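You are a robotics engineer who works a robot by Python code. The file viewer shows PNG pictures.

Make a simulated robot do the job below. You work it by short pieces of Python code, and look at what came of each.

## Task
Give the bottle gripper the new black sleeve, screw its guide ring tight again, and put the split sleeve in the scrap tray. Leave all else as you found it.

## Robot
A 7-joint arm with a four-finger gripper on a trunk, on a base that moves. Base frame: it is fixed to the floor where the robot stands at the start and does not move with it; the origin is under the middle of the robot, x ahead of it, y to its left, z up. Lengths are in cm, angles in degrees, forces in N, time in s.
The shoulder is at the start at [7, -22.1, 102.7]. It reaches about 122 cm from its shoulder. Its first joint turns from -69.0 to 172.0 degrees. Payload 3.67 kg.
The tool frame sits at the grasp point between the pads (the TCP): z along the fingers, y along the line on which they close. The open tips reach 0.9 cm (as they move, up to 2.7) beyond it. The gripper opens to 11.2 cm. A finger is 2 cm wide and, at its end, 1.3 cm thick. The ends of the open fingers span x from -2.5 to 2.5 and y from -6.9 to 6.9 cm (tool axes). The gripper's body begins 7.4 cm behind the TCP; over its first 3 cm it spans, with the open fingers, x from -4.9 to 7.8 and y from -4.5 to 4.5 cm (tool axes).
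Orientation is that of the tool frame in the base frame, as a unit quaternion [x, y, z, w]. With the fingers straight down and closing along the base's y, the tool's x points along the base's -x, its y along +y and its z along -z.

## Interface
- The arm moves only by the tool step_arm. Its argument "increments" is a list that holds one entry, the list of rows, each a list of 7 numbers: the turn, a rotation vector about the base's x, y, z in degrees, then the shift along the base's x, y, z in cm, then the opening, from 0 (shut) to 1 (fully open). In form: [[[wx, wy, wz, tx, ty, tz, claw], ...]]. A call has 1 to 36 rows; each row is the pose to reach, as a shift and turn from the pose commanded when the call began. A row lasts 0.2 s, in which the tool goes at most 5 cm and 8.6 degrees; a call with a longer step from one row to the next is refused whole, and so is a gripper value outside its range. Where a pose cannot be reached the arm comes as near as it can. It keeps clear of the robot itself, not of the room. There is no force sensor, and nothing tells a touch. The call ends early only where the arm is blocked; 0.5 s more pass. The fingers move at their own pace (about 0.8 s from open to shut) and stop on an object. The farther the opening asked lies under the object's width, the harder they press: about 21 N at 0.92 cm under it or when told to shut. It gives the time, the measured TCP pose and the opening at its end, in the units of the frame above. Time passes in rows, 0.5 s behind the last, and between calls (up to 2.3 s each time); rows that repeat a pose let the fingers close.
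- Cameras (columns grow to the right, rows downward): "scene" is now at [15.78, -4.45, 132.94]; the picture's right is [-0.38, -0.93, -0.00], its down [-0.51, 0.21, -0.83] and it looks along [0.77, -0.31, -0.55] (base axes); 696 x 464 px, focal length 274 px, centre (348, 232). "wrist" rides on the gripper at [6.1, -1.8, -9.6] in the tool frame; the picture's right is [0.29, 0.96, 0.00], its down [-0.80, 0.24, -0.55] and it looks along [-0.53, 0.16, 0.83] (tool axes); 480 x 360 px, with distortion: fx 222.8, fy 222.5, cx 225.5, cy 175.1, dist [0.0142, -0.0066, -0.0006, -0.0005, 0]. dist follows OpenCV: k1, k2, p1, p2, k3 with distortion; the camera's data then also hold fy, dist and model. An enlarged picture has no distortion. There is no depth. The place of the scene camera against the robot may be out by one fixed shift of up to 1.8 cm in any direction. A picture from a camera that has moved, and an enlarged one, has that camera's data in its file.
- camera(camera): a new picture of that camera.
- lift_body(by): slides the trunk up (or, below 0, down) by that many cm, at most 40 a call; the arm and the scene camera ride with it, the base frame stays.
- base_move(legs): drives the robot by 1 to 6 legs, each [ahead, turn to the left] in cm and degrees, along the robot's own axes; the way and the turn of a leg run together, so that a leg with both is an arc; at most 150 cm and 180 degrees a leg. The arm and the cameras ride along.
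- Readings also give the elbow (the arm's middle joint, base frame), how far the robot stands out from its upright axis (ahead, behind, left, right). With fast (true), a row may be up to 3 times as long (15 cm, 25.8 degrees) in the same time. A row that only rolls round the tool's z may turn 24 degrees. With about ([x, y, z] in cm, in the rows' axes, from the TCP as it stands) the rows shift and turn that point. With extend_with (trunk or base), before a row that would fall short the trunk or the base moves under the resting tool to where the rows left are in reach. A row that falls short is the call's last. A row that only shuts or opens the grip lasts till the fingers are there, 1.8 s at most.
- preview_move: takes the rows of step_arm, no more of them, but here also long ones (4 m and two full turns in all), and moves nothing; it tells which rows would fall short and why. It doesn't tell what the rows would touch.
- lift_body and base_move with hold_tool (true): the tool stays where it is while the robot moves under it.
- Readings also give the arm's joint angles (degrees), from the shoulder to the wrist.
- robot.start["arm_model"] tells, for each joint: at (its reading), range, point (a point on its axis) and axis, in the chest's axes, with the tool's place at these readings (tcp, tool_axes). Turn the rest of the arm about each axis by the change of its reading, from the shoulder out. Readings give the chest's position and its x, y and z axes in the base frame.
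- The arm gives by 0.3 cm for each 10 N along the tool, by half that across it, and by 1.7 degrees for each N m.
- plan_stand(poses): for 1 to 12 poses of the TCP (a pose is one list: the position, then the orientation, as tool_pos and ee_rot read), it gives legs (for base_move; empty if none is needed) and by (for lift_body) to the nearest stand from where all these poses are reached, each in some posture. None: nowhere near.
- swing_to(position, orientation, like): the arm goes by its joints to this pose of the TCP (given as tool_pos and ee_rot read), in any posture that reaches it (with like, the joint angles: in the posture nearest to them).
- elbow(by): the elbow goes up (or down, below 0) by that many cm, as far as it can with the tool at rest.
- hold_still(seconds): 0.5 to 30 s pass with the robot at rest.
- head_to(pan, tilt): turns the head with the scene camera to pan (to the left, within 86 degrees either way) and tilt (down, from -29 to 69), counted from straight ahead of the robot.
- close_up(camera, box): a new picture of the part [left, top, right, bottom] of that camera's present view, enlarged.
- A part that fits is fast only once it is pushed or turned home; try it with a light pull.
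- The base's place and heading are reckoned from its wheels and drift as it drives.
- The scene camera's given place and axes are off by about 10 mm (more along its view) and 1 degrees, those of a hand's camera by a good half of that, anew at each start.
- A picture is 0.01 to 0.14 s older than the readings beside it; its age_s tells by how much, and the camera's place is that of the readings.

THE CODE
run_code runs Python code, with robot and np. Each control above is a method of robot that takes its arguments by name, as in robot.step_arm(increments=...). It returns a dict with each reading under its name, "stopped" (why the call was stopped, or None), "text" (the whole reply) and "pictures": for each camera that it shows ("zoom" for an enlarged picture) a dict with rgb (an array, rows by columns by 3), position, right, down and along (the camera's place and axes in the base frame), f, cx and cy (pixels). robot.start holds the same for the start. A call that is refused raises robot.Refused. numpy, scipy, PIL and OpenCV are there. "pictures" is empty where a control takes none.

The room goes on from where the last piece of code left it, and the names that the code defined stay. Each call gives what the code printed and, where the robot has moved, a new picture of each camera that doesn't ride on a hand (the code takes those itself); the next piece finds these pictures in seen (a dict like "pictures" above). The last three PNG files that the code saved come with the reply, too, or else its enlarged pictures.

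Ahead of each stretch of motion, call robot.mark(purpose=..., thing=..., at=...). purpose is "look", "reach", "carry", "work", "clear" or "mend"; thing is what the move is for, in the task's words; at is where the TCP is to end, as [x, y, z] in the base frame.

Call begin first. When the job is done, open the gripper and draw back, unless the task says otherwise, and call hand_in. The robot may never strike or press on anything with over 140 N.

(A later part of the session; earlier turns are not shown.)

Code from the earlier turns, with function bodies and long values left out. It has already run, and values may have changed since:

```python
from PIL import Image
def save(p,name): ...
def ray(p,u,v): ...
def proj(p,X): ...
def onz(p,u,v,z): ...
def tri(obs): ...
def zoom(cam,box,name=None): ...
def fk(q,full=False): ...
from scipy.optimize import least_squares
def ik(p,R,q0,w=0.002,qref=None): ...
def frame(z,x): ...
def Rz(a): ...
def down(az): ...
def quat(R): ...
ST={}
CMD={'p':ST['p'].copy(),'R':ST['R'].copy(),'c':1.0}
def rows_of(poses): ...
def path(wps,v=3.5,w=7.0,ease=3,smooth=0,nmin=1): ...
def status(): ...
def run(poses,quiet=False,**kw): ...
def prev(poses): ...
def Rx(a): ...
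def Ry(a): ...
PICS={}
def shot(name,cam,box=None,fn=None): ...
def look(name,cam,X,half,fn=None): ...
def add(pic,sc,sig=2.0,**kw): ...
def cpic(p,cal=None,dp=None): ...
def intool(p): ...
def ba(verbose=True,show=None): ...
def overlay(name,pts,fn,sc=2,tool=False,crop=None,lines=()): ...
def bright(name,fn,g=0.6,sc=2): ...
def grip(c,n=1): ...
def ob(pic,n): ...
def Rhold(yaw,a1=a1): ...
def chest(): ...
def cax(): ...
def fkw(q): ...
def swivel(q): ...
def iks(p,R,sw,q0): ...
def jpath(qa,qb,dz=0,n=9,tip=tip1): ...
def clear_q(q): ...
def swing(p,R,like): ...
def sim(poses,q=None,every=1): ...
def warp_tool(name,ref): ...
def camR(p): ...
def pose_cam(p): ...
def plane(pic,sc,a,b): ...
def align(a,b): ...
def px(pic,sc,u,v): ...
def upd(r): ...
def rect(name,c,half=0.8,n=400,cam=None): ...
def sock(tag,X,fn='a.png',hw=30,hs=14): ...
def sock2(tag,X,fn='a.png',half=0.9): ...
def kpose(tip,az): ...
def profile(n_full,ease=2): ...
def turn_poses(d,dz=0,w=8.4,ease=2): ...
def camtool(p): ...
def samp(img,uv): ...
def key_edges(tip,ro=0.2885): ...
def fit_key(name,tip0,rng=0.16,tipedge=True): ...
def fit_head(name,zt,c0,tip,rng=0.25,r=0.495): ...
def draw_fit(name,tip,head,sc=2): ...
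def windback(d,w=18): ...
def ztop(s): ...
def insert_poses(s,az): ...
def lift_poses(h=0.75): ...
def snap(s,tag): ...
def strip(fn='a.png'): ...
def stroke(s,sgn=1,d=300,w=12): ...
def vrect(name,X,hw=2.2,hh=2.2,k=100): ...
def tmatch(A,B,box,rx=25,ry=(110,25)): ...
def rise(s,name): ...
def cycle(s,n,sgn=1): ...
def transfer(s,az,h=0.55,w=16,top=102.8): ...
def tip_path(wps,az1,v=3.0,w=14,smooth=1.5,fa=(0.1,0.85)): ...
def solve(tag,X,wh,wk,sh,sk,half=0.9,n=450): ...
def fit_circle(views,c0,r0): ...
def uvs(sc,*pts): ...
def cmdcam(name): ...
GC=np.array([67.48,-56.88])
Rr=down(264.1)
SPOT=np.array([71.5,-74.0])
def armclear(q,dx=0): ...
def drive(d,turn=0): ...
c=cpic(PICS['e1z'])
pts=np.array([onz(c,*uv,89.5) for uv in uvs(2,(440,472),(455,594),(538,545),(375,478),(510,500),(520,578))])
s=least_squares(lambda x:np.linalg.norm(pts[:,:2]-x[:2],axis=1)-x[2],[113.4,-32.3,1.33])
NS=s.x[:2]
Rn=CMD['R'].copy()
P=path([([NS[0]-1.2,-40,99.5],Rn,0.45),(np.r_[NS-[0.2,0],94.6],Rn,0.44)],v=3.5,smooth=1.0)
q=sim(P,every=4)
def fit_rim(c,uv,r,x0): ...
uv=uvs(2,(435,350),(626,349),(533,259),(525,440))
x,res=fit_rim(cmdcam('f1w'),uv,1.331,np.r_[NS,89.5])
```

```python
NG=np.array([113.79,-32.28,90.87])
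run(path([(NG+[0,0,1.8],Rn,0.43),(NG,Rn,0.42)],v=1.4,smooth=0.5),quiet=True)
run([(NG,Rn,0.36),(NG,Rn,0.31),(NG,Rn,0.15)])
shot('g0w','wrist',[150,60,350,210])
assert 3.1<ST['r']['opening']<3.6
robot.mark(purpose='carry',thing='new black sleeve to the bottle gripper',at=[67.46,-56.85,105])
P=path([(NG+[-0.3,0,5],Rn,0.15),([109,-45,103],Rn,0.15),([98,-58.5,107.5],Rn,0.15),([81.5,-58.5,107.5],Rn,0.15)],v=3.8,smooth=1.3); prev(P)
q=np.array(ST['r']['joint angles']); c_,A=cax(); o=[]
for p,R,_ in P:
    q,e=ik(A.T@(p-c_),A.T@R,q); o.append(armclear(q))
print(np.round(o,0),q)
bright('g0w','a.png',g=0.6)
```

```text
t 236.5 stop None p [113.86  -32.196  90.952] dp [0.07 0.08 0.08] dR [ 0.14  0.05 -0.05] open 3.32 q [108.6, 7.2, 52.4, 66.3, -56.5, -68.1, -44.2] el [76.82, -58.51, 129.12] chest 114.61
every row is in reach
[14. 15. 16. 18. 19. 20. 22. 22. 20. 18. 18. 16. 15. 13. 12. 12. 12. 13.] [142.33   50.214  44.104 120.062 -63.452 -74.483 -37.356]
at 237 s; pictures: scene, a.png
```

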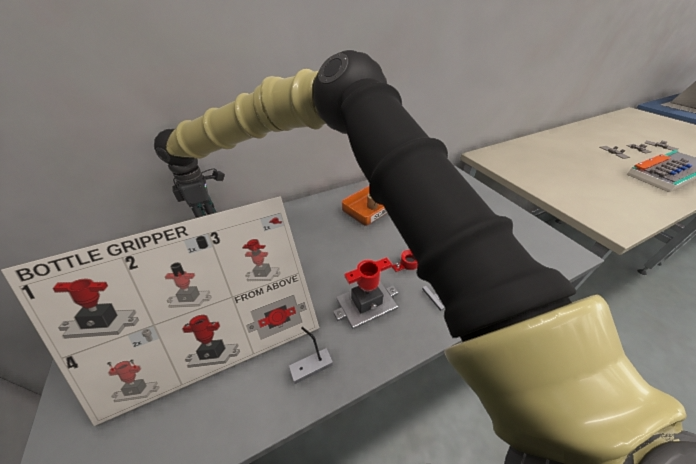

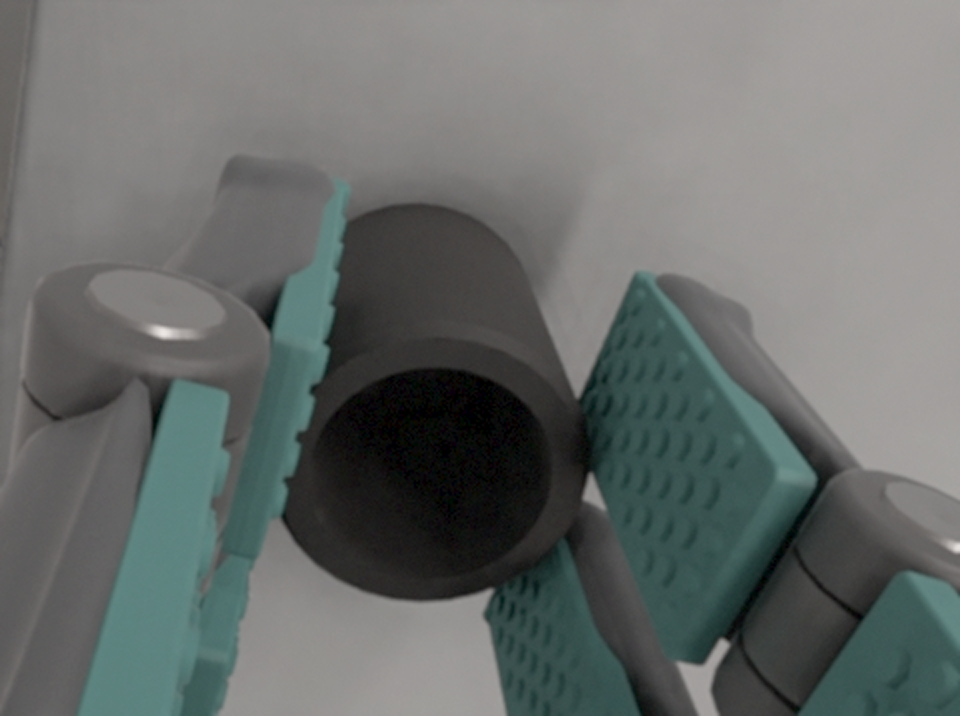

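```python
P=path([(NG+[-0.3,0,5],Rn,0.15),([109,-46,103],Rn,0.15),([99,-61,107.5],Rn,0.15),([83,-61,107.5],Rn,0.15)],v=3.8,smooth=1.3); run(P)
drive(-14)
look('h0w','wrist',np.r_[GC,99],110); bright('h0w','a.png',g=0.7); look('h0s','scene',np.r_[GC,101],36); bright('h0s','b.png',g=0.7,sc=1.5)
```

```text
t 241.0 stop None p [ 83.064 -60.87  107.58 ] dp [0.06 0.13 0.08] dR [ 0.17  0.05 -0.09] open 3.32 q [140.9, 51.6, 44.7, 117.3, -64.3, -76.2, -40.0] el [46.63, -91.34, 139.43] chest 114.62
base [22.95, -27.01, -6.5] -> [8.9, -25.11, -6.4] None chest [23.39, -26.82, 114.62] [9.55, -25.27, 114.59] [0.9938, -0.1112, -0.0002] [0.9938, -0.1108, -0.0005] tool moved [-13.769   1.551  -0.221]
t 242.9 stop None p [ 69.296 -59.319 107.359] dp [ 0.23 -0.07 -0.14] dR [ 0.11  0.15 -0.12] open 3.32 q [140.8, 51.6, 44.7, 117.3, -64.3, -76.1, -39.9] el [33.04, -89.66, 139.69] chest 114.59
at 243 s; pictures: scene, a.png, b.png
```

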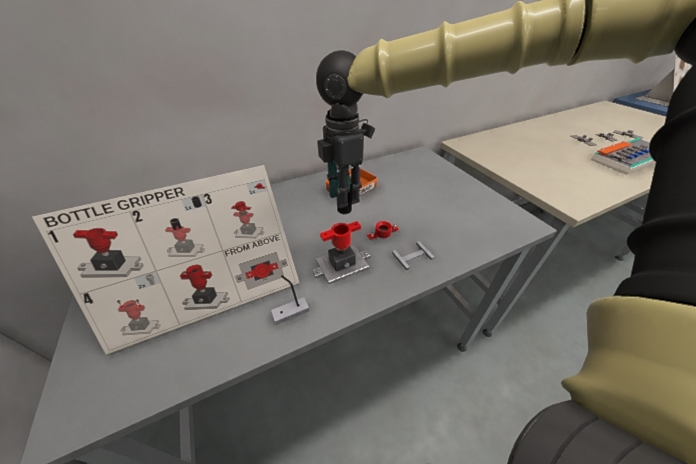

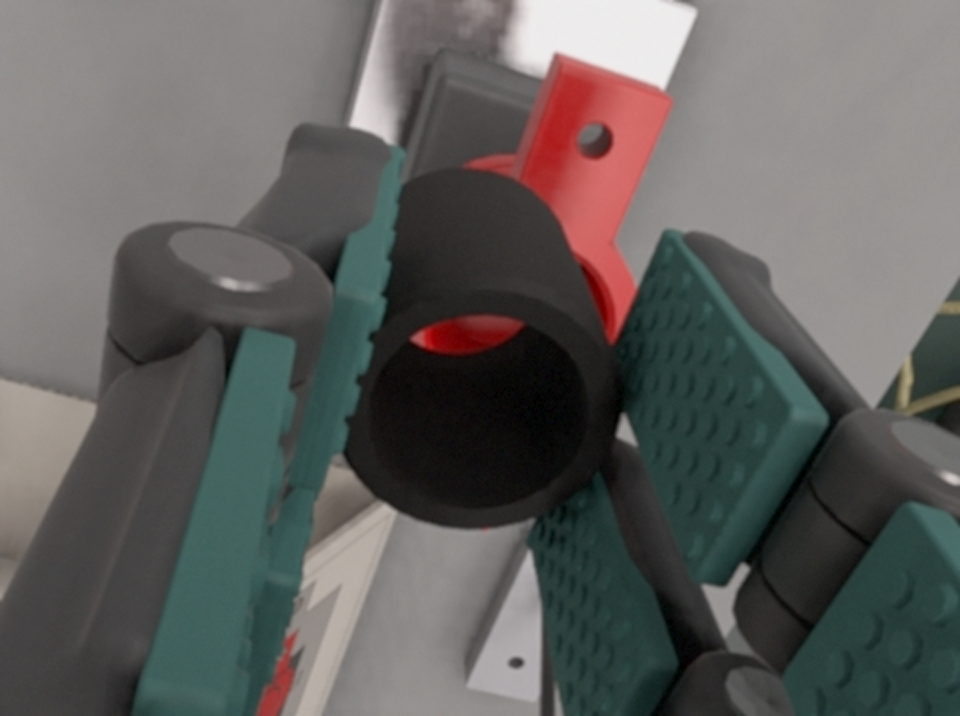

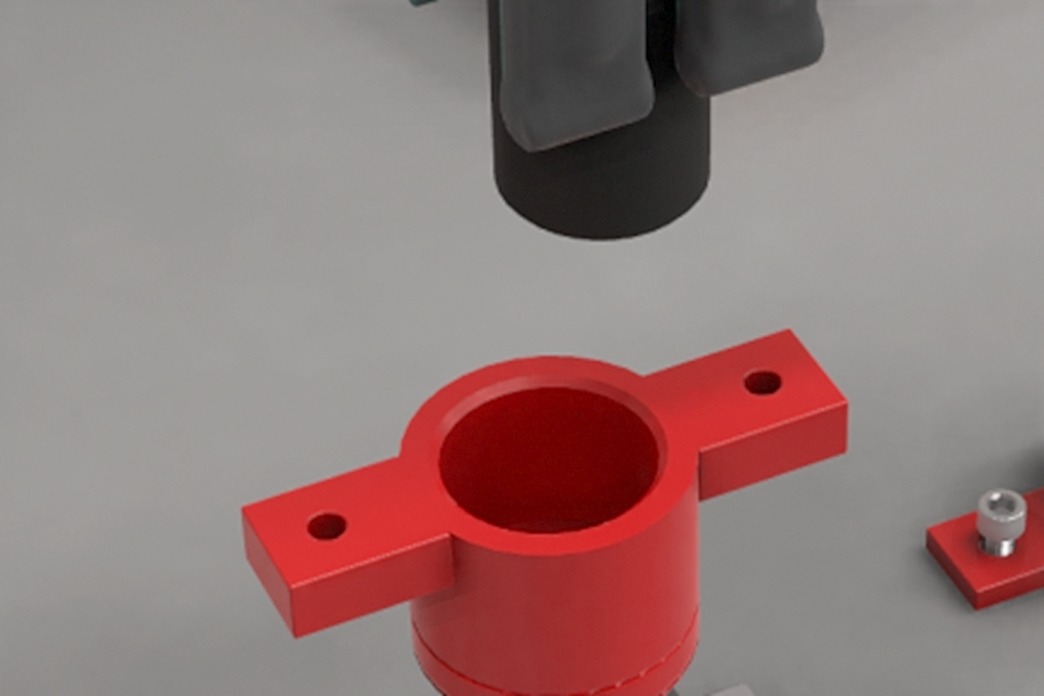

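```python
old=[onz(*px('a1g',1.5,252,397),97.9),onz(*px('a1g',1.5,810,213),97.9)]; old2=[onz(*px('c1s',1.5,284,497),97.9),onz(*px('c1s',1.5,773,334),97.9)]
new=[onz(*px('h0s',1.5,327,526),97.9),onz(*px('h0s',1.5,762,382),97.9)]; print(old,old2,new)
print('scene cam',PICS['c1s']['position'],PICS['h0s']['position'],PICS['c1s']['right'],PICS['h0s']['right'])
for c in (cpic(PICS['h0w']),cmdcam('h0w')): print('right hole',onz(c,595/2,140/2,97.9),'ear end',onz(c,558/2,55/2,97.9),onz(c,671/2,97/2,97.9))
print('before: right hole',onz(cmdcam('b1w'),634/2,56/2,97.9),'left',onz(cmdcam('b1w'),455/2,560/2,97.9))
c=cmdcam('h0w'); x,res=fit_rim(c,uvs(2,(371,415),(587,405),(485,315),(475,508)),1.331,CMD['p']-[0,0,1.5]); print('top of sleeve - TCP',x-CMD['p'],res)
zb=x[2]-4.4; pts=np.array([onz(c,*uv,zb) for uv in uvs(2,(465,168),(415,180),(520,181),(550,208))]); s=least_squares(lambda y:np.linalg.norm(pts[:,:2]-y,axis=1)-1.78,x[:2]); print('bottom - TCP',s.x-CMD['p'][:2],s.fun)
```

```text
[array([ 67.862, -52.966,  97.9  ]), array([ 66.98 , -60.845,  97.9  ])] [array([ 67.76 , -52.875,  97.9  ]), array([ 66.913, -60.771,  97.9  ])] [array([ 67.756, -52.998,  97.9  ]), array([ 66.874, -60.873,  97.9  ])]
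scene cam [ 23.36 -31.68 143.35] [ 23.64 -31.65 143.3 ] [-0.534 -0.845 -0.   ] [-0.535 -0.845 -0.001]
right hole [ 67.052 -60.897  97.9  ] ear end [ 68.102 -62.179  97.9  ] [ 65.922 -61.871  97.9  ]
right hole [ 66.783 -60.929  97.9  ] ear end [ 67.844 -62.216  97.9  ] [ 65.65  -61.914  97.9  ]
before: right hole [ 67.009 -60.754  97.9  ] left [ 67.91  -52.789  97.9  ]
top of sleeve - TCP [-0.011 -0.013 -1.434] [-0.017 -0.018  0.018  0.015]
bottom - TCP [0.022 0.008] [ 0.004 -0.008  0.015 -0.014]
at 243 s; pictures: none, as the robot has not moved
```

```python
GC2=np.array([67.22,-57.0]); Rr2=Rz(0)@Rr
run(path([(np.r_[GC2,105.6],Rr2,0.15),(np.r_[GC2,104.05],Rr2,0.15)],v=1.4,smooth=0.6))
look('h1w','wrist',np.r_[GC2,99],110); bright('h1w','a.png',g=0.7); look('h1s','scene',np.r_[GC2,99],26); bright('h1s','b.png',g=0.7,sc=1.5)
```

```text
t 245.2 stop None p [ 67.393 -57.081 104.076] dp [ 0.17 -0.08  0.03] dR [ 0.17  0.06 -0.12] open 3.32 q [139.8, 50.7, 43.3, 121.4, -66.3, -72.2, -35.9] el [34.27, -89.13, 139.41] chest 114.59
at 245 s; pictures: scene, a.png, b.png
```

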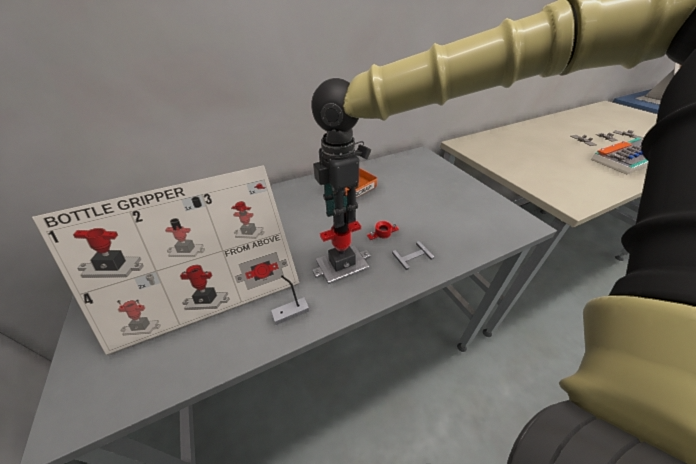

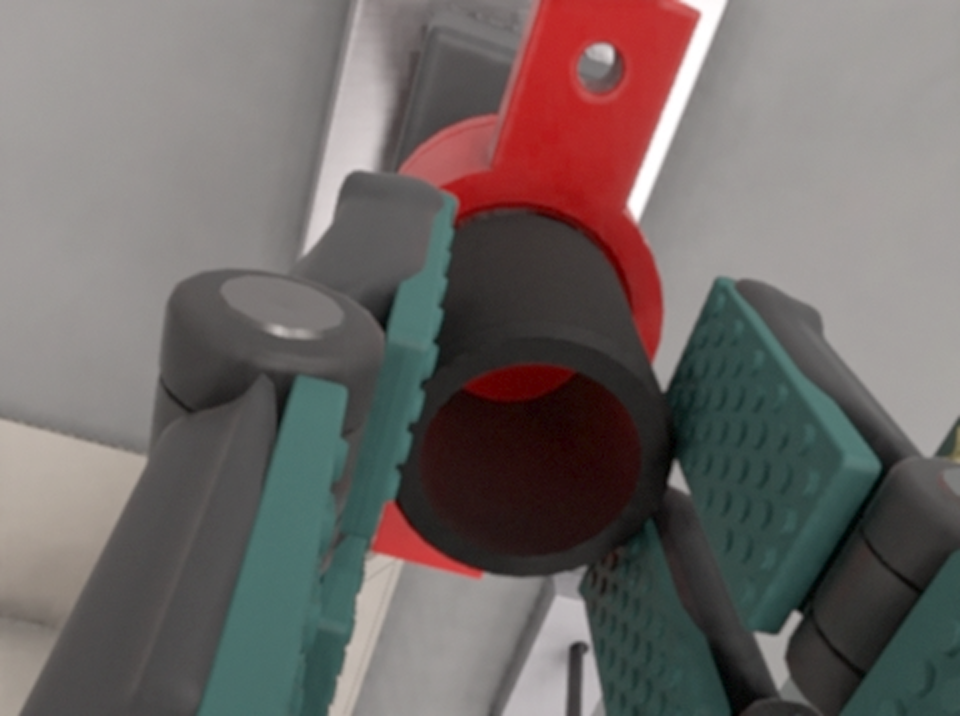

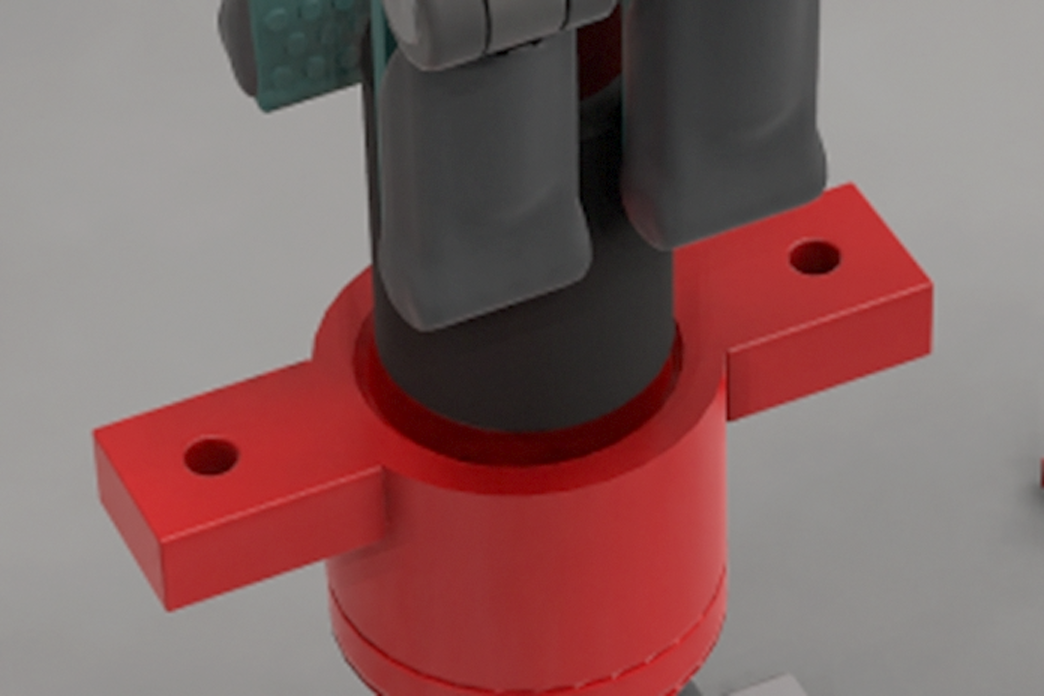

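```python
c=cmdcam('h1w'); rh=onz(c,600/2,68/2,97.9); print('right hole',rh,'-> axis',rh[:2]+[0.45,3.975]*np.array([1,0.995]))
def circ2(c,uv,z,r,x0):
    pts=np.array([onz(c,u,v,z) for u,v in uv]); s=least_squares(lambda y:np.linalg.norm(pts[:,:2]-y,axis=1)-r,x0); return s.x,s.fun.round(2)
print('body rim',circ2(c,uvs(2,(440,188),(470,174),(640,225),(663,300),(655,355)),97.9,2.48,GC2))
print('sleeve bottom',circ2(c,uvs(2,(518,211),(470,221),(570,224),(600,250)),CMD['p'][2]-5.85,1.78,GC2))
cs=cpic(PICS['h1s'])
print('scene bore',circ2(cs,uvs(1.5,(353,355),(380,415),(440,455),(520,467),(600,448),(660,402),(683,345)),97.9,2.0,GC2),'scene sleeve',circ2(cs,uvs(1.5,(378,350),(410,400),(465,425),(525,432),(600,414),(650,380),(675,330)),CMD['p'][2]-5.85,1.8,GC2))
```

```text
right hole [ 66.826 -60.885  97.9  ] -> axis [ 67.276 -56.929]
body rim (array([ 67.261, -56.919]), array([-0.03, -0.01,  0.05, -0.02, -0.03]))
sleeve bottom (array([ 67.277, -57.053]), array([ 0.  , -0.01,  0.01, -0.01]))
scene bore (array([ 67.376, -56.922]), array([-0.04, -0.05,  0.02,  0.04, -0.01, -0.06, -0.02])) scene sleeve (array([ 67.38, -57.02]), array([-0.05,  0.01,  0.02,  0.02, -0.02, -0.03,  0.  ]))
at 245 s; pictures: none, as the robot has not moved
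```

```python
GC2=GC2+[0,0.115]
robot.mark(purpose='work',thing='new black sleeve: push it home in the bottle gripper',at=[GC2[0],GC2[1],100.7])
run(path([(np.r_[GC2,103.9],Rr2,0.15),(np.r_[GC2,100.68],Rr2,0.15)],v=0.45,ease=2))
look('h2w','wrist',np.r_[GC2,99],110); bright('h2w','a.png',g=0.7); look('h2s','scene',np.r_[GC2,98.5],30); bright('h2s','b.png',g=0.7,sc=1.2)
```

```text
t 247.7 stop None p [ 67.482 -56.854 100.703] dp [0.26 0.03 0.02] dR [ 0.09  0.07 -0.09] open 3.32 q [137.4, 50.5, 42.2, 122.3, -69.1, -69.3, -34.6] el [35.0, -89.24, 138.39] chest 114.6
at 248 s; pictures: scene, a.png, b.png
```

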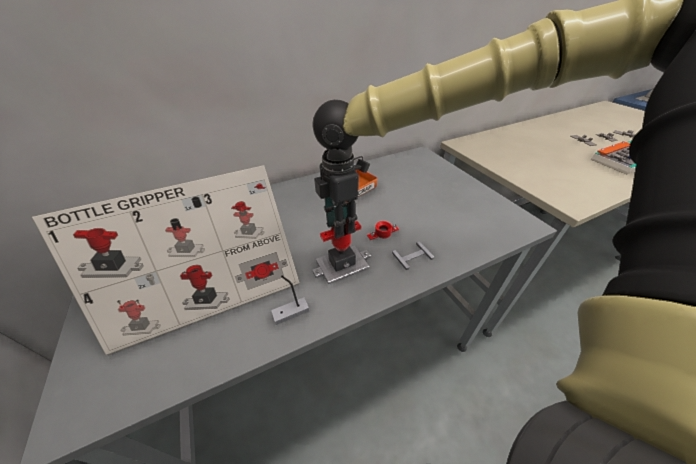

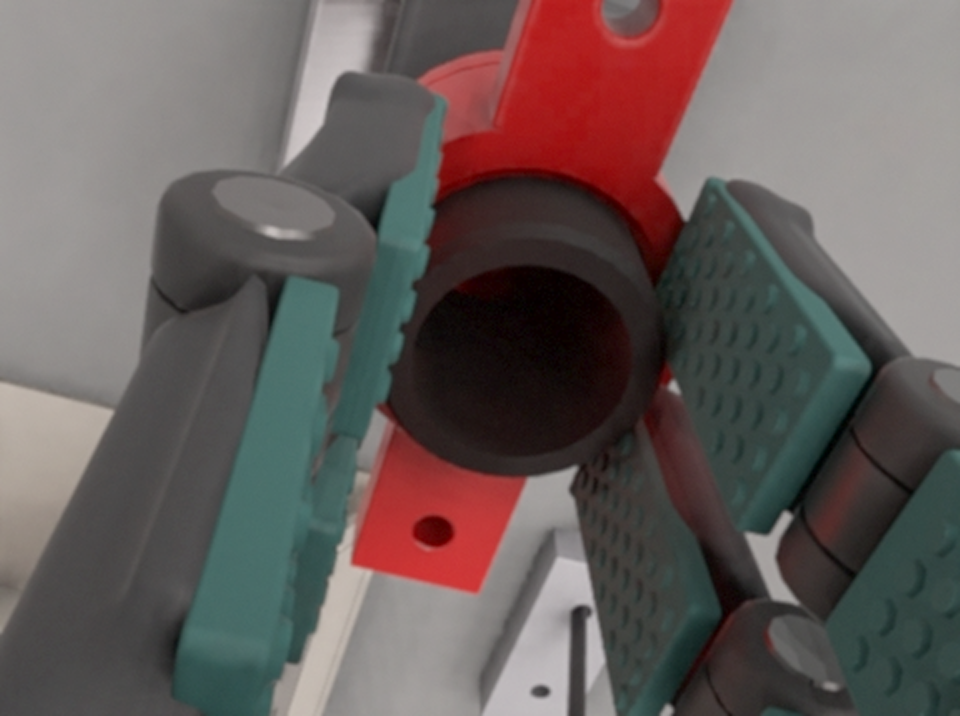

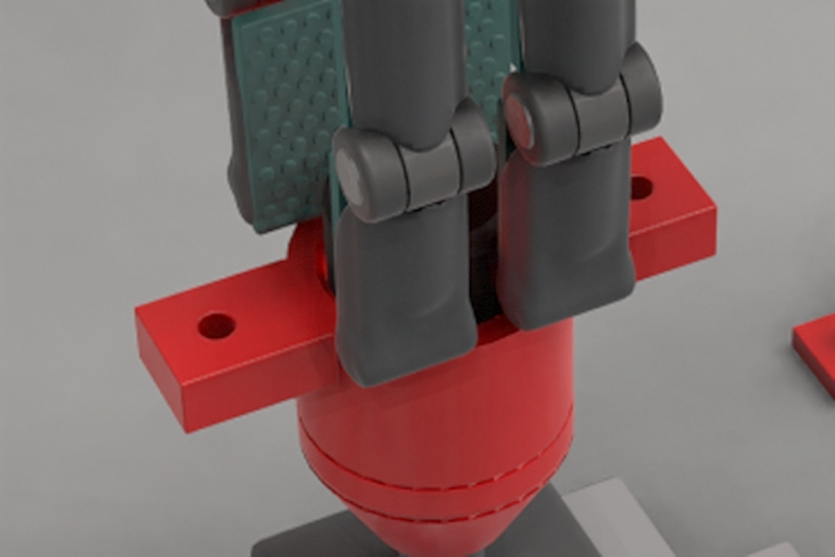

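```python
robot.mark(purpose='clear',thing='new black sleeve in the bottle gripper',at=[GC2[0],GC2[1],105])
run([(CMD['p'].copy(),Rr2,c) for c in (0.33,0.4,0.45)],quiet=True)
SP2=SPOT+[-0.25,-0.05]
robot.mark(purpose='reach',thing='guide ring',at=[SP2[0],SP2[1],88.0])
P=path([(np.r_[GC2,105.2],Rr2,0.46),([69.3,-67,105],Rr2,0.52),(np.r_[SP2,99],Rr2,0.57),(np.r_[SP2,92.5],Rr2,0.58)],v=3.3,smooth=1.0); run(P)
look('i1w','wrist',np.r_[SP2,87],115); bright('i1w','a.png',g=0.8); look('i1g','scene',np.r_[GC,98],28); bright('i1g','b.png',g=0.6,sc=1.5)
X=np.r_[GC,98.3]; Image.fromarray((255*(np.hstack([vrect(n,X,3,3.3,110) for n in ('a1g','i1g')])/255)**0.6).astype(np.uint8)).save('c.png')
```

```text
t 252.2 stop None p [ 71.587 -74.116  92.558] dp [ 0.34 -0.07  0.06] dR [-0.11  0.29 -0.08] open 6.49 q [132.3, 61.0, 36.1, 110.4, -76.4, -69.9, -52.8] el [31.13, -94.62, 130.63] chest 114.6
at 252 s; pictures: scene, a.png, b.png, c.png
```

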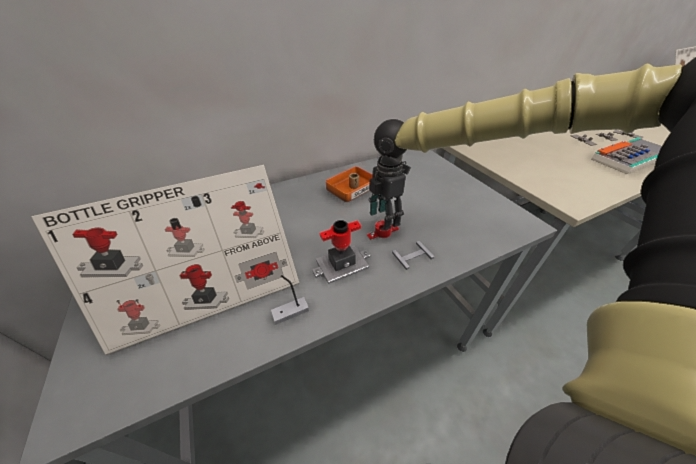

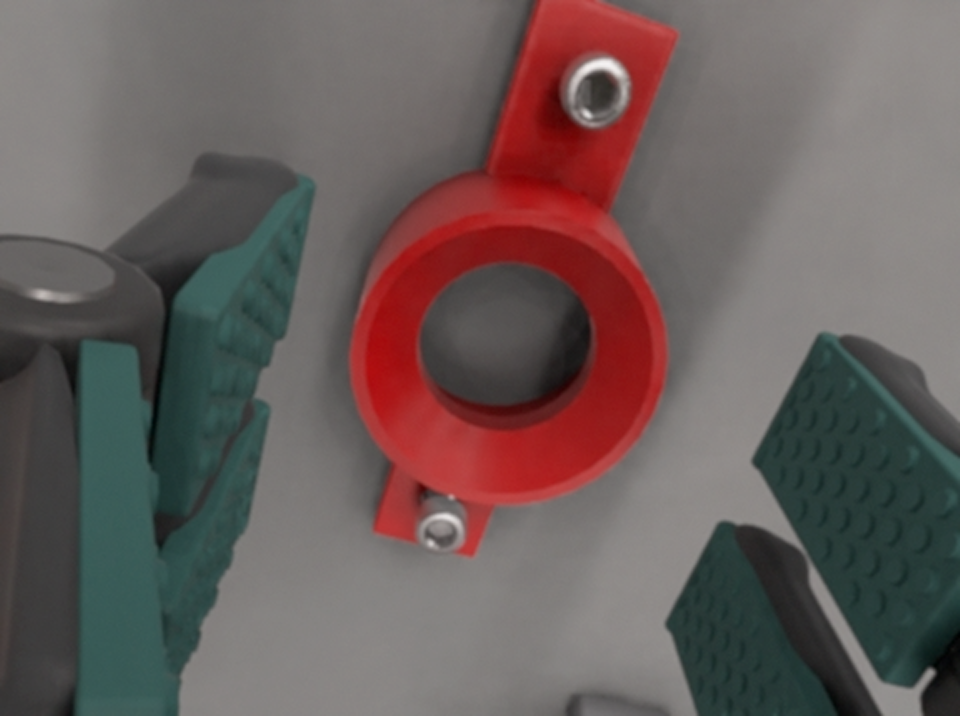

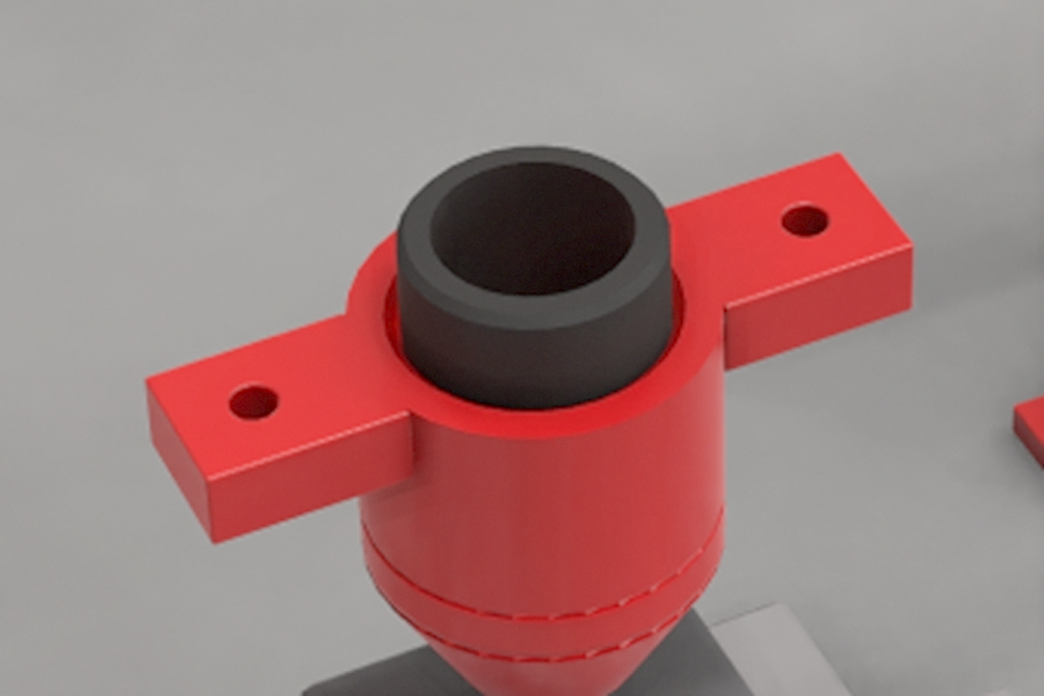

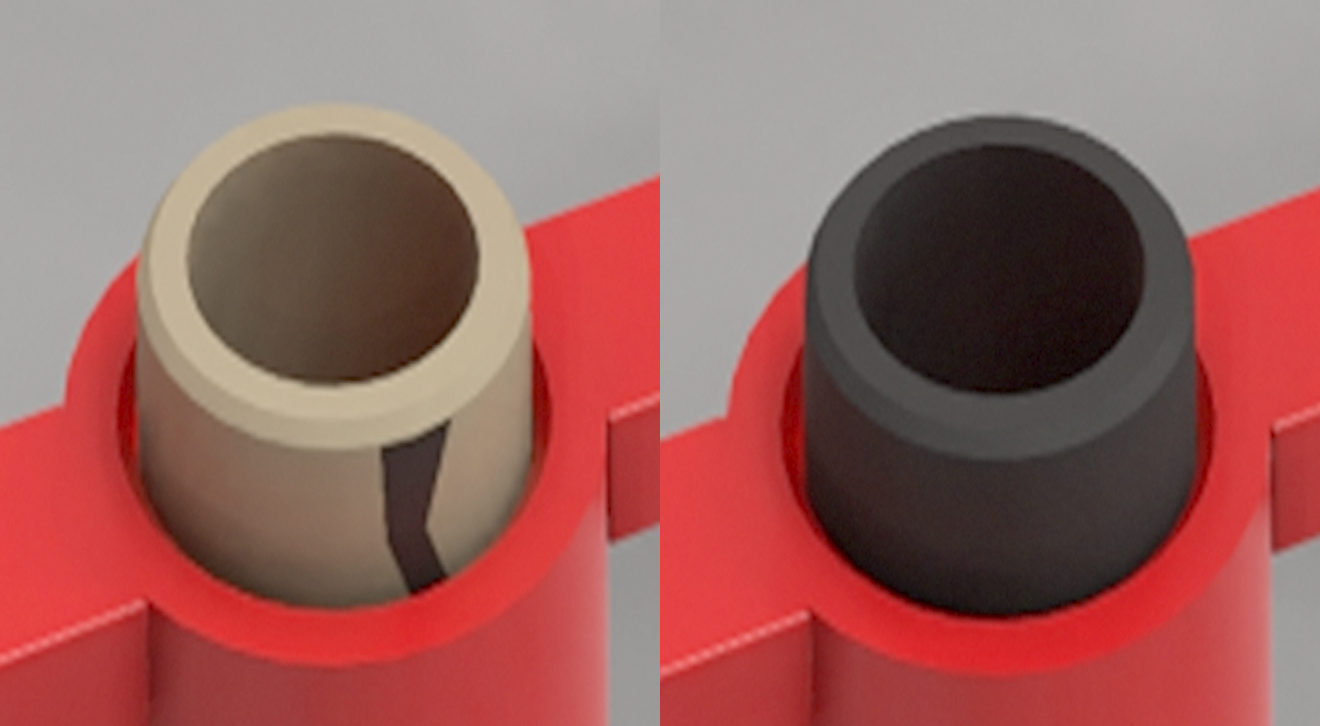

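```python
c=cmdcam('i1w'); x,res=fit_rim(c,uvs(2,(350,360),(668,352),(515,210),(505,505),(400,255),(620,460)),2.5,np.r_[SP2,87.7]); print(x,res)
ze=x[2]-2.05
E=[onz(c,*uv,ze) for uv in uvs(2,(678,33),(474,556),(373,531),(537,0),(487,172))]; print(E)
d=E[1]-E[0]; print('yaw by near edge',np.degrees(np.arctan2(d[0],d[1]))); d=E[2]-E[3]; print('far edge',np.degrees(np.arctan2(d[0],d[1])))
c=cmdcam('h2w'); a=onz(c,433/2,532/2,97.9); b=onz(c,630/2,10/2,97.9); print('holes',a,b,(a+b)/2,np.degrees(np.arctan2(*(a-b)[:2])),np.linalg.norm(a-b))
c=cmdcam('b1w'); a=onz(c,455/2,560/2,97.9); b=onz(c,634/2,56/2,97.9); print('holes before',a,b,(a+b)/2,np.degrees(np.arctan2(*(a-b)[:2])))
c=cmdcam('h2w'); E2=[onz(c,*uv,97.9) for uv in uvs(2,(732,0),(477,592),(353,565),(531,0))]; d=E2[1]-E2[0]; print(np.degrees(np.arctan2(d[0],d[1]))); d=E2[2]-E2[3]; print(np.degrees(np.arctan2(d[0],d[1])))
```

```text
[ 71.208 -73.912  87.621] [ 0.014  0.007  0.001 -0.006 -0.014 -0.002]
[array([ 69.608, -78.855,  85.571]), array([ 70.758, -68.895,  85.571]), array([ 72.894, -69.121,  85.571]), array([ 71.783, -78.88 ,  85.571]), array([ 72.02 , -76.374,  85.571])]
yaw by near edge 6.584243471204416
far edge 6.495017355733466
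holes [ 67.66  -52.998  97.9  ] [ 66.786 -60.844  97.9  ] [ 67.223 -56.921  97.9  ] 6.355940193781878 7.894525178105843
holes before [ 67.91  -52.789  97.9  ] [ 67.009 -60.754  97.9  ] [ 67.459 -56.771  97.9  ] 6.449913893847285
6.443932504020332
5.936365293820708
at 252 s; pictures: none, as the robot has not moved
```

```python
RG2=np.array([71.21,-73.93,88.0])
run(path([(RG2+[0,0,2.5],Rr2,0.56),(RG2,Rr2,0.54)],v=1.6,smooth=0.5),quiet=True)
run([(RG2,Rr2,0.48),(RG2,Rr2,0.43),(RG2,Rr2,0.3)])
GC2=np.array([67.22,-56.90])
robot.mark(purpose='carry',thing='guide ring with its two screws, back onto the bottle gripper',at=[GC2[0],GC2[1],100.9])
P=path([(RG2+[0,0,10],Rr2,0.3),([69.3,-67,105.3],Rr2,0.3),(np.r_[GC2,105.3],Rr2,0.3),(np.r_[GC2,102.75],Rr2,0.3)],v=2.5,smooth=1.2); run(P)
look('j1w','wrist',np.r_[GC2,101],150); bright('j1w','a.png',g=0.8); look('j1s','scene',np.r_[GC,99.3],30); bright('j1s','b.png',g=0.7,sc=1.5)
```

```text
t 255.1 stop None p [ 71.443 -73.898  87.958] dp [ 0.23  0.03 -0.04] dR [ 0.09  0.39 -0.11] open 4.81 q [129.0, 59.9, 34.4, 110.2, -78.2, -65.3, -51.9] el [32.71, -94.47, 129.64] chest 114.6
t 258.9 stop None p [ 67.445 -56.967 102.877] dp [ 0.23 -0.07  0.13] dR [ 0.16  0.45 -0.15] open 4.81 q [138.9, 50.6, 42.9, 121.7, -67.1, -71.2, -35.7] el [34.58, -88.89, 139.38] chest 114.65
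at 259 s; pictures: scene, a.png, b.png
```

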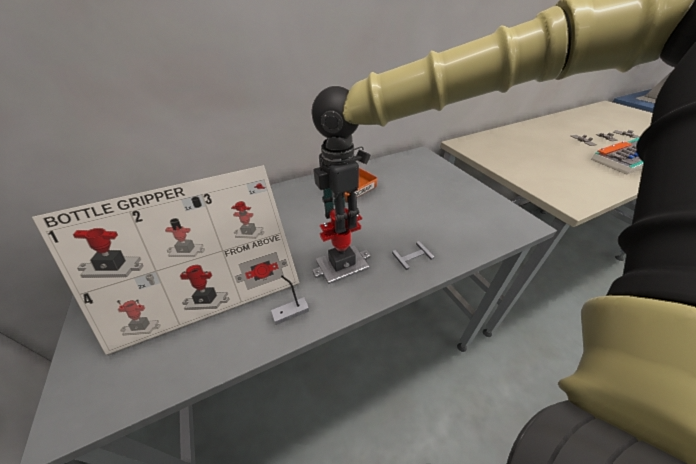

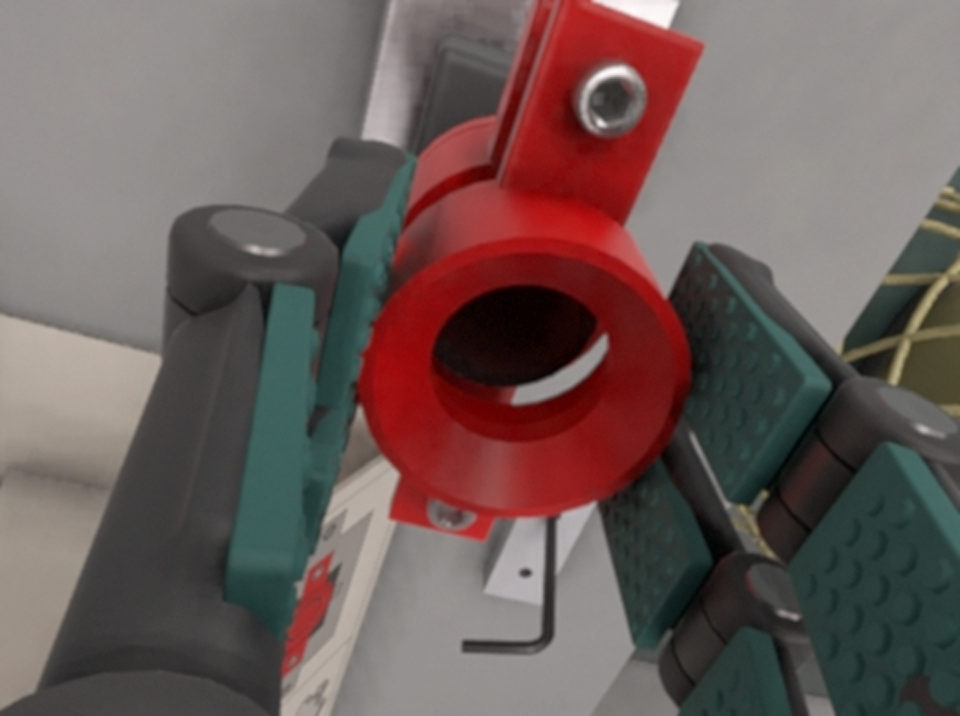

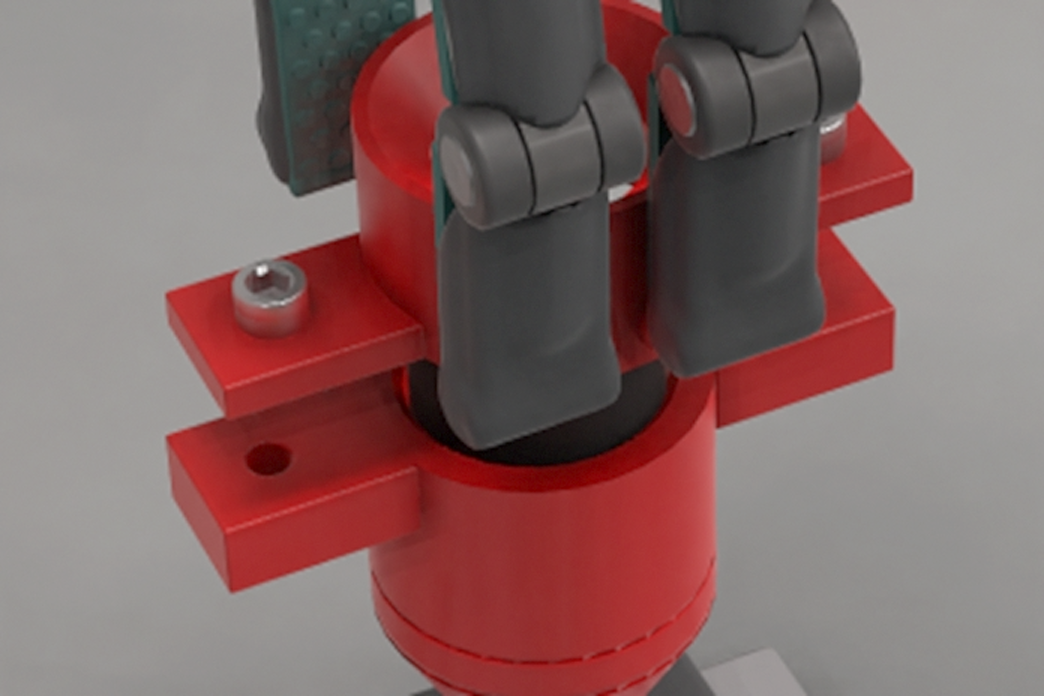

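```python
c=cmdcam('j1w'); x,res=fit_rim(c,uvs(2,(358,385),(693,370),(525,239),(525,516),(410,273),(640,472),(405,478),(640,280)),2.5,CMD['p']-[0,0,.35]); print('rim',x,x-CMD['p'],res)
ze=x[2]-2.05; E=[onz(c,*uv,ze) for uv in uvs(2,(703,44),(486,540),(389,518),(563,0))]; print(E); d=E[1]-E[0]; print(np.degrees(np.arctan2(d[0],d[1])),'centre by ears',(E[0]+E[2])/2)
c0=cmdcam('Zw1'); x0,res=fit_rim(c0,uvs(2,(314,405),(768,385),(540,206),(535,585)),2.5,PICS['Zw1']['cp']-[0,0,.35]); print('first grip rim',x0-PICS['Zw1']['cp'],res)
zt=97.9+0.6+CMD['p'][2]-100.9
for n,zz,ring,body in (('j1s',zt,[(166,293),(226,389),(912,169)],[(166,437),(224,531),(893,307)]),('Zs1',97.9+.6+1.1,[(156,332),(215,430),(895,211)],[(166,428),(225,527),(891,300)])):
    print(n,[ (onz(*px(n,1.5,*a),zz)-onz(*px(n,1.5,*b),97.9))[:2] for a,b in zip(ring,body)])
print('body far edge in wrist',onz(c,*uvs(2,(538,0))[0],97.9),onz(c,*uvs(2,(492,165))[0],97.9),'ring far edge',onz(c,*uvs(2,(563,0))[0],ze),onz(c,*uvs(2,(499,186))[0],ze))
```

```text
rim [ 67.208 -57.023 102.36 ] [-0.012 -0.123 -0.39 ] [ 0.005  0.075 -0.041 -0.028  0.057  0.002 -0.011 -0.065]
[array([ 65.606, -61.974, 100.31 ]), array([ 66.738, -52.032, 100.31 ]), array([ 68.874, -52.27 , 100.31 ]), array([ 67.689, -62.127, 100.31 ])]
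6.497685527354961 centre by ears [ 67.24  -57.122 100.31 ]
first grip rim [ 0.001 -0.039 -0.283] [ 0.017  0.017 -0.02  -0.015]
j1s [array([ 0.025, -0.227]), array([-0.027, -0.206]), array([-0.074, -0.186])]
Zs1 [array([ 0.031, -0.019]), array([ 0.047, -0.015]), array([-0.092,  0.045])]
body far edge in wrist [ 67.809 -61.956  97.9  ] [ 68.022 -59.19   97.9  ] ring far edge [ 67.689 -62.127 100.31 ] [ 68.029 -59.49  100.31 ]
at 259 s; pictures: none, as the robot has not moved
```

```python
RP=GC2+[0.0,0.2]
run(path([(np.r_[RP,102.65],Rr2,0.3),(np.r_[RP,101.5],Rr2,0.3)],v=0.28,ease=1))
look('j2w','wrist',np.r_[GC2,100],150); bright('j2w','a.png',g=0.8); look('j2s','scene',np.r_[GC,99.0],30); bright('j2s','b.png',g=0.7,sc=1.5)
```

```text
t 260.3 stop None p [ 67.378 -56.797 101.632] dp [ 0.16 -0.1   0.13] dR [ 0.16  0.35 -0.07] open 4.81 q [137.5, 50.5, 43.0, 122.1, -68.4, -70.3, -34.8] el [35.09, -89.06, 138.84] chest 114.82
at 260 s; pictures: scene, a.png, b.png
```

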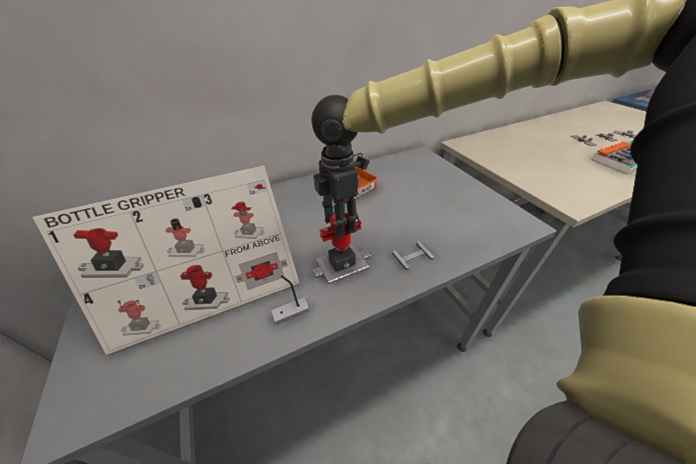

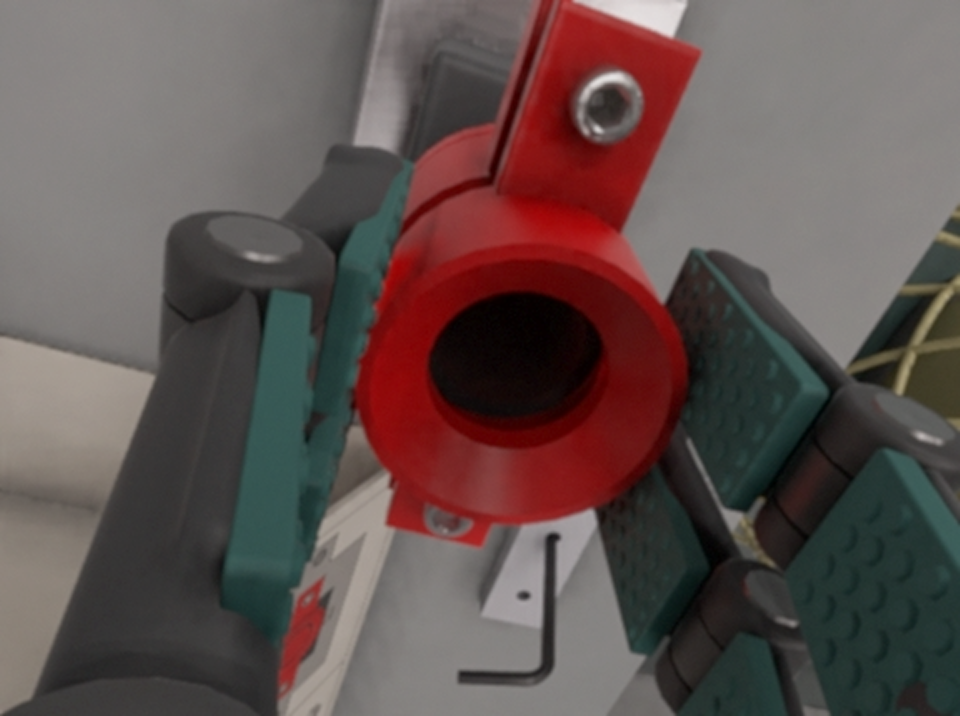

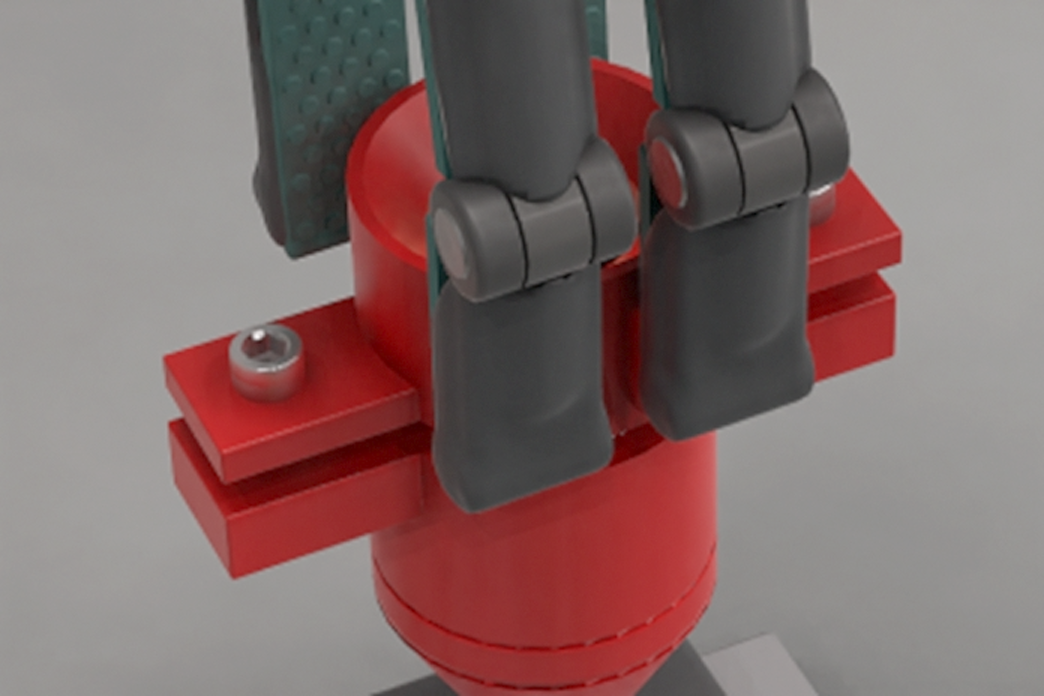

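```python
zt=97.9+0.6+CMD['p'][2]-100.9
ring=[(163,357),(221,455),(902,235)]; body=[(168,423),(227,519),(895,294)]
for dz in (0,0.1): print([ (onz(*px('j2s',1.5,*a),zt+dz)-onz(*px('j2s',1.5,*b),97.9))[:2] for a,b in zip(ring,body)])
c=cmdcam('j2w')
for dz in (0,0.1): print('far edges',onz(c,*uvs(2,(543,0))[0],97.9),onz(c,*uvs(2,(491,178))[0],97.9),'ring',onz(c,*uvs(2,(560,0))[0],zt+dz),onz(c,*uvs(2,(497,192))[0],zt+dz))
look('j2z','wrist',[67.6,-60.6,98.5],60); bright('j2z','a.png',g=0.6)
```

```text
[array([-0.014, -0.021]), array([-0.04 ,  0.018]), array([-0.154,  0.027])]
[array([-0.118,  0.026]), array([-0.139,  0.064]), array([-0.249,  0.097])]
far edges [ 67.821 -61.917  97.9  ] [ 68.056 -59.2    97.9  ] ring [ 67.711 -62.003  99.1  ] [ 68.016 -59.313  99.1  ]
far edges [ 67.821 -61.917  97.9  ] [ 68.056 -59.2    97.9  ] ring [ 67.723 -62.007  99.2  ] [ 68.025 -59.34   99.2  ]
at 260 s; pictures: a.png
```

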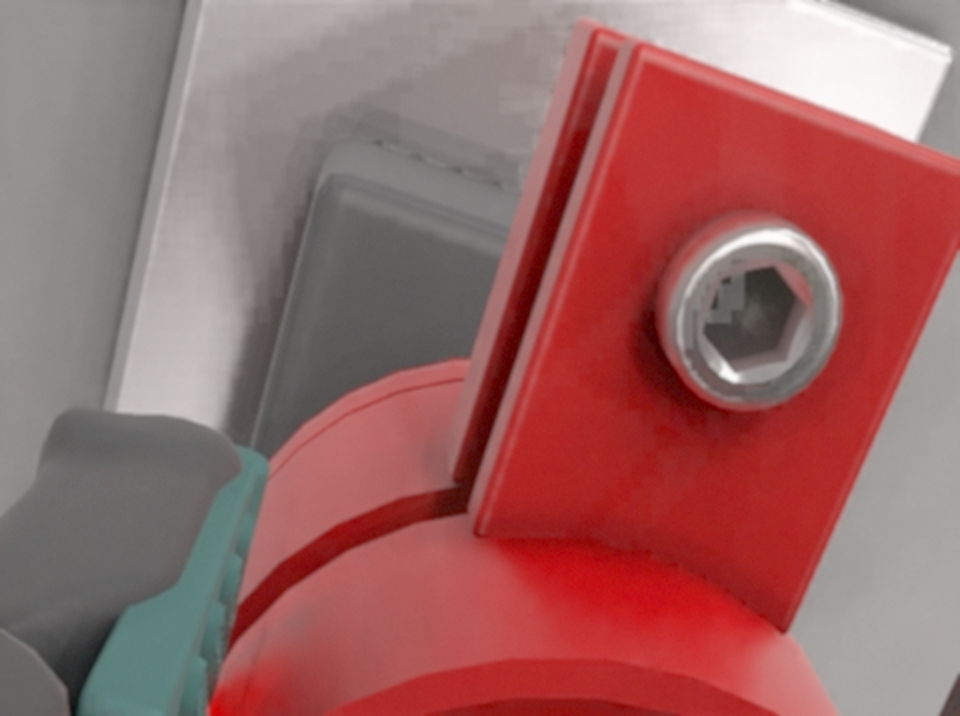

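```python
c=cmdcam('j2z')
print(onz(c,*uvs(2,(597,27))[0],97.9),onz(c,*uvs(2,(640,42))[0],zt),onz(c,*uvs(2,(456,481))[0],97.9),onz(c,*uvs(2,(476,535))[0],zt),'screw',onz(c,*uvs(2,(757,316))[0],zt+0.6))
```

```text
[ 67.808 -62.023  97.9  ] [ 67.681 -62.032  99.1  ] [ 68.102 -59.275  97.9  ] [ 68.003 -59.275  99.1  ] screw [ 66.781 -60.906  99.7  ]
at 260 s; pictures: none, as the robot has not moved
```

```python
RP=RP+[0.085,0.0]; Rr3=Rz(0.3)@Rr2
run(path([(np.r_[RP,101.42],Rr3,0.3),(np.r_[RP,100.78],Rr3,0.3)],v=0.16,ease=1))
look('j3z','wrist',[67.6,-60.6,98.2],60); bright('j3z','a.png',g=0.6); look('j3s','scene',np.r_[GC,99.0],30); bright('j3s','b.png',g=0.7,sc=1.5)
```

```text
t 261.8 stop None p [ 67.539 -56.684 101.013] dp [0.23 0.02 0.23] dR [ 0.18  0.29 -0.37] open 4.81 q [137.1, 50.4, 42.6, 122.1, -68.8, -69.7, -34.7] el [35.36, -89.02, 138.74] chest 114.83
at 262 s; pictures: scene, a.png, b.png
```

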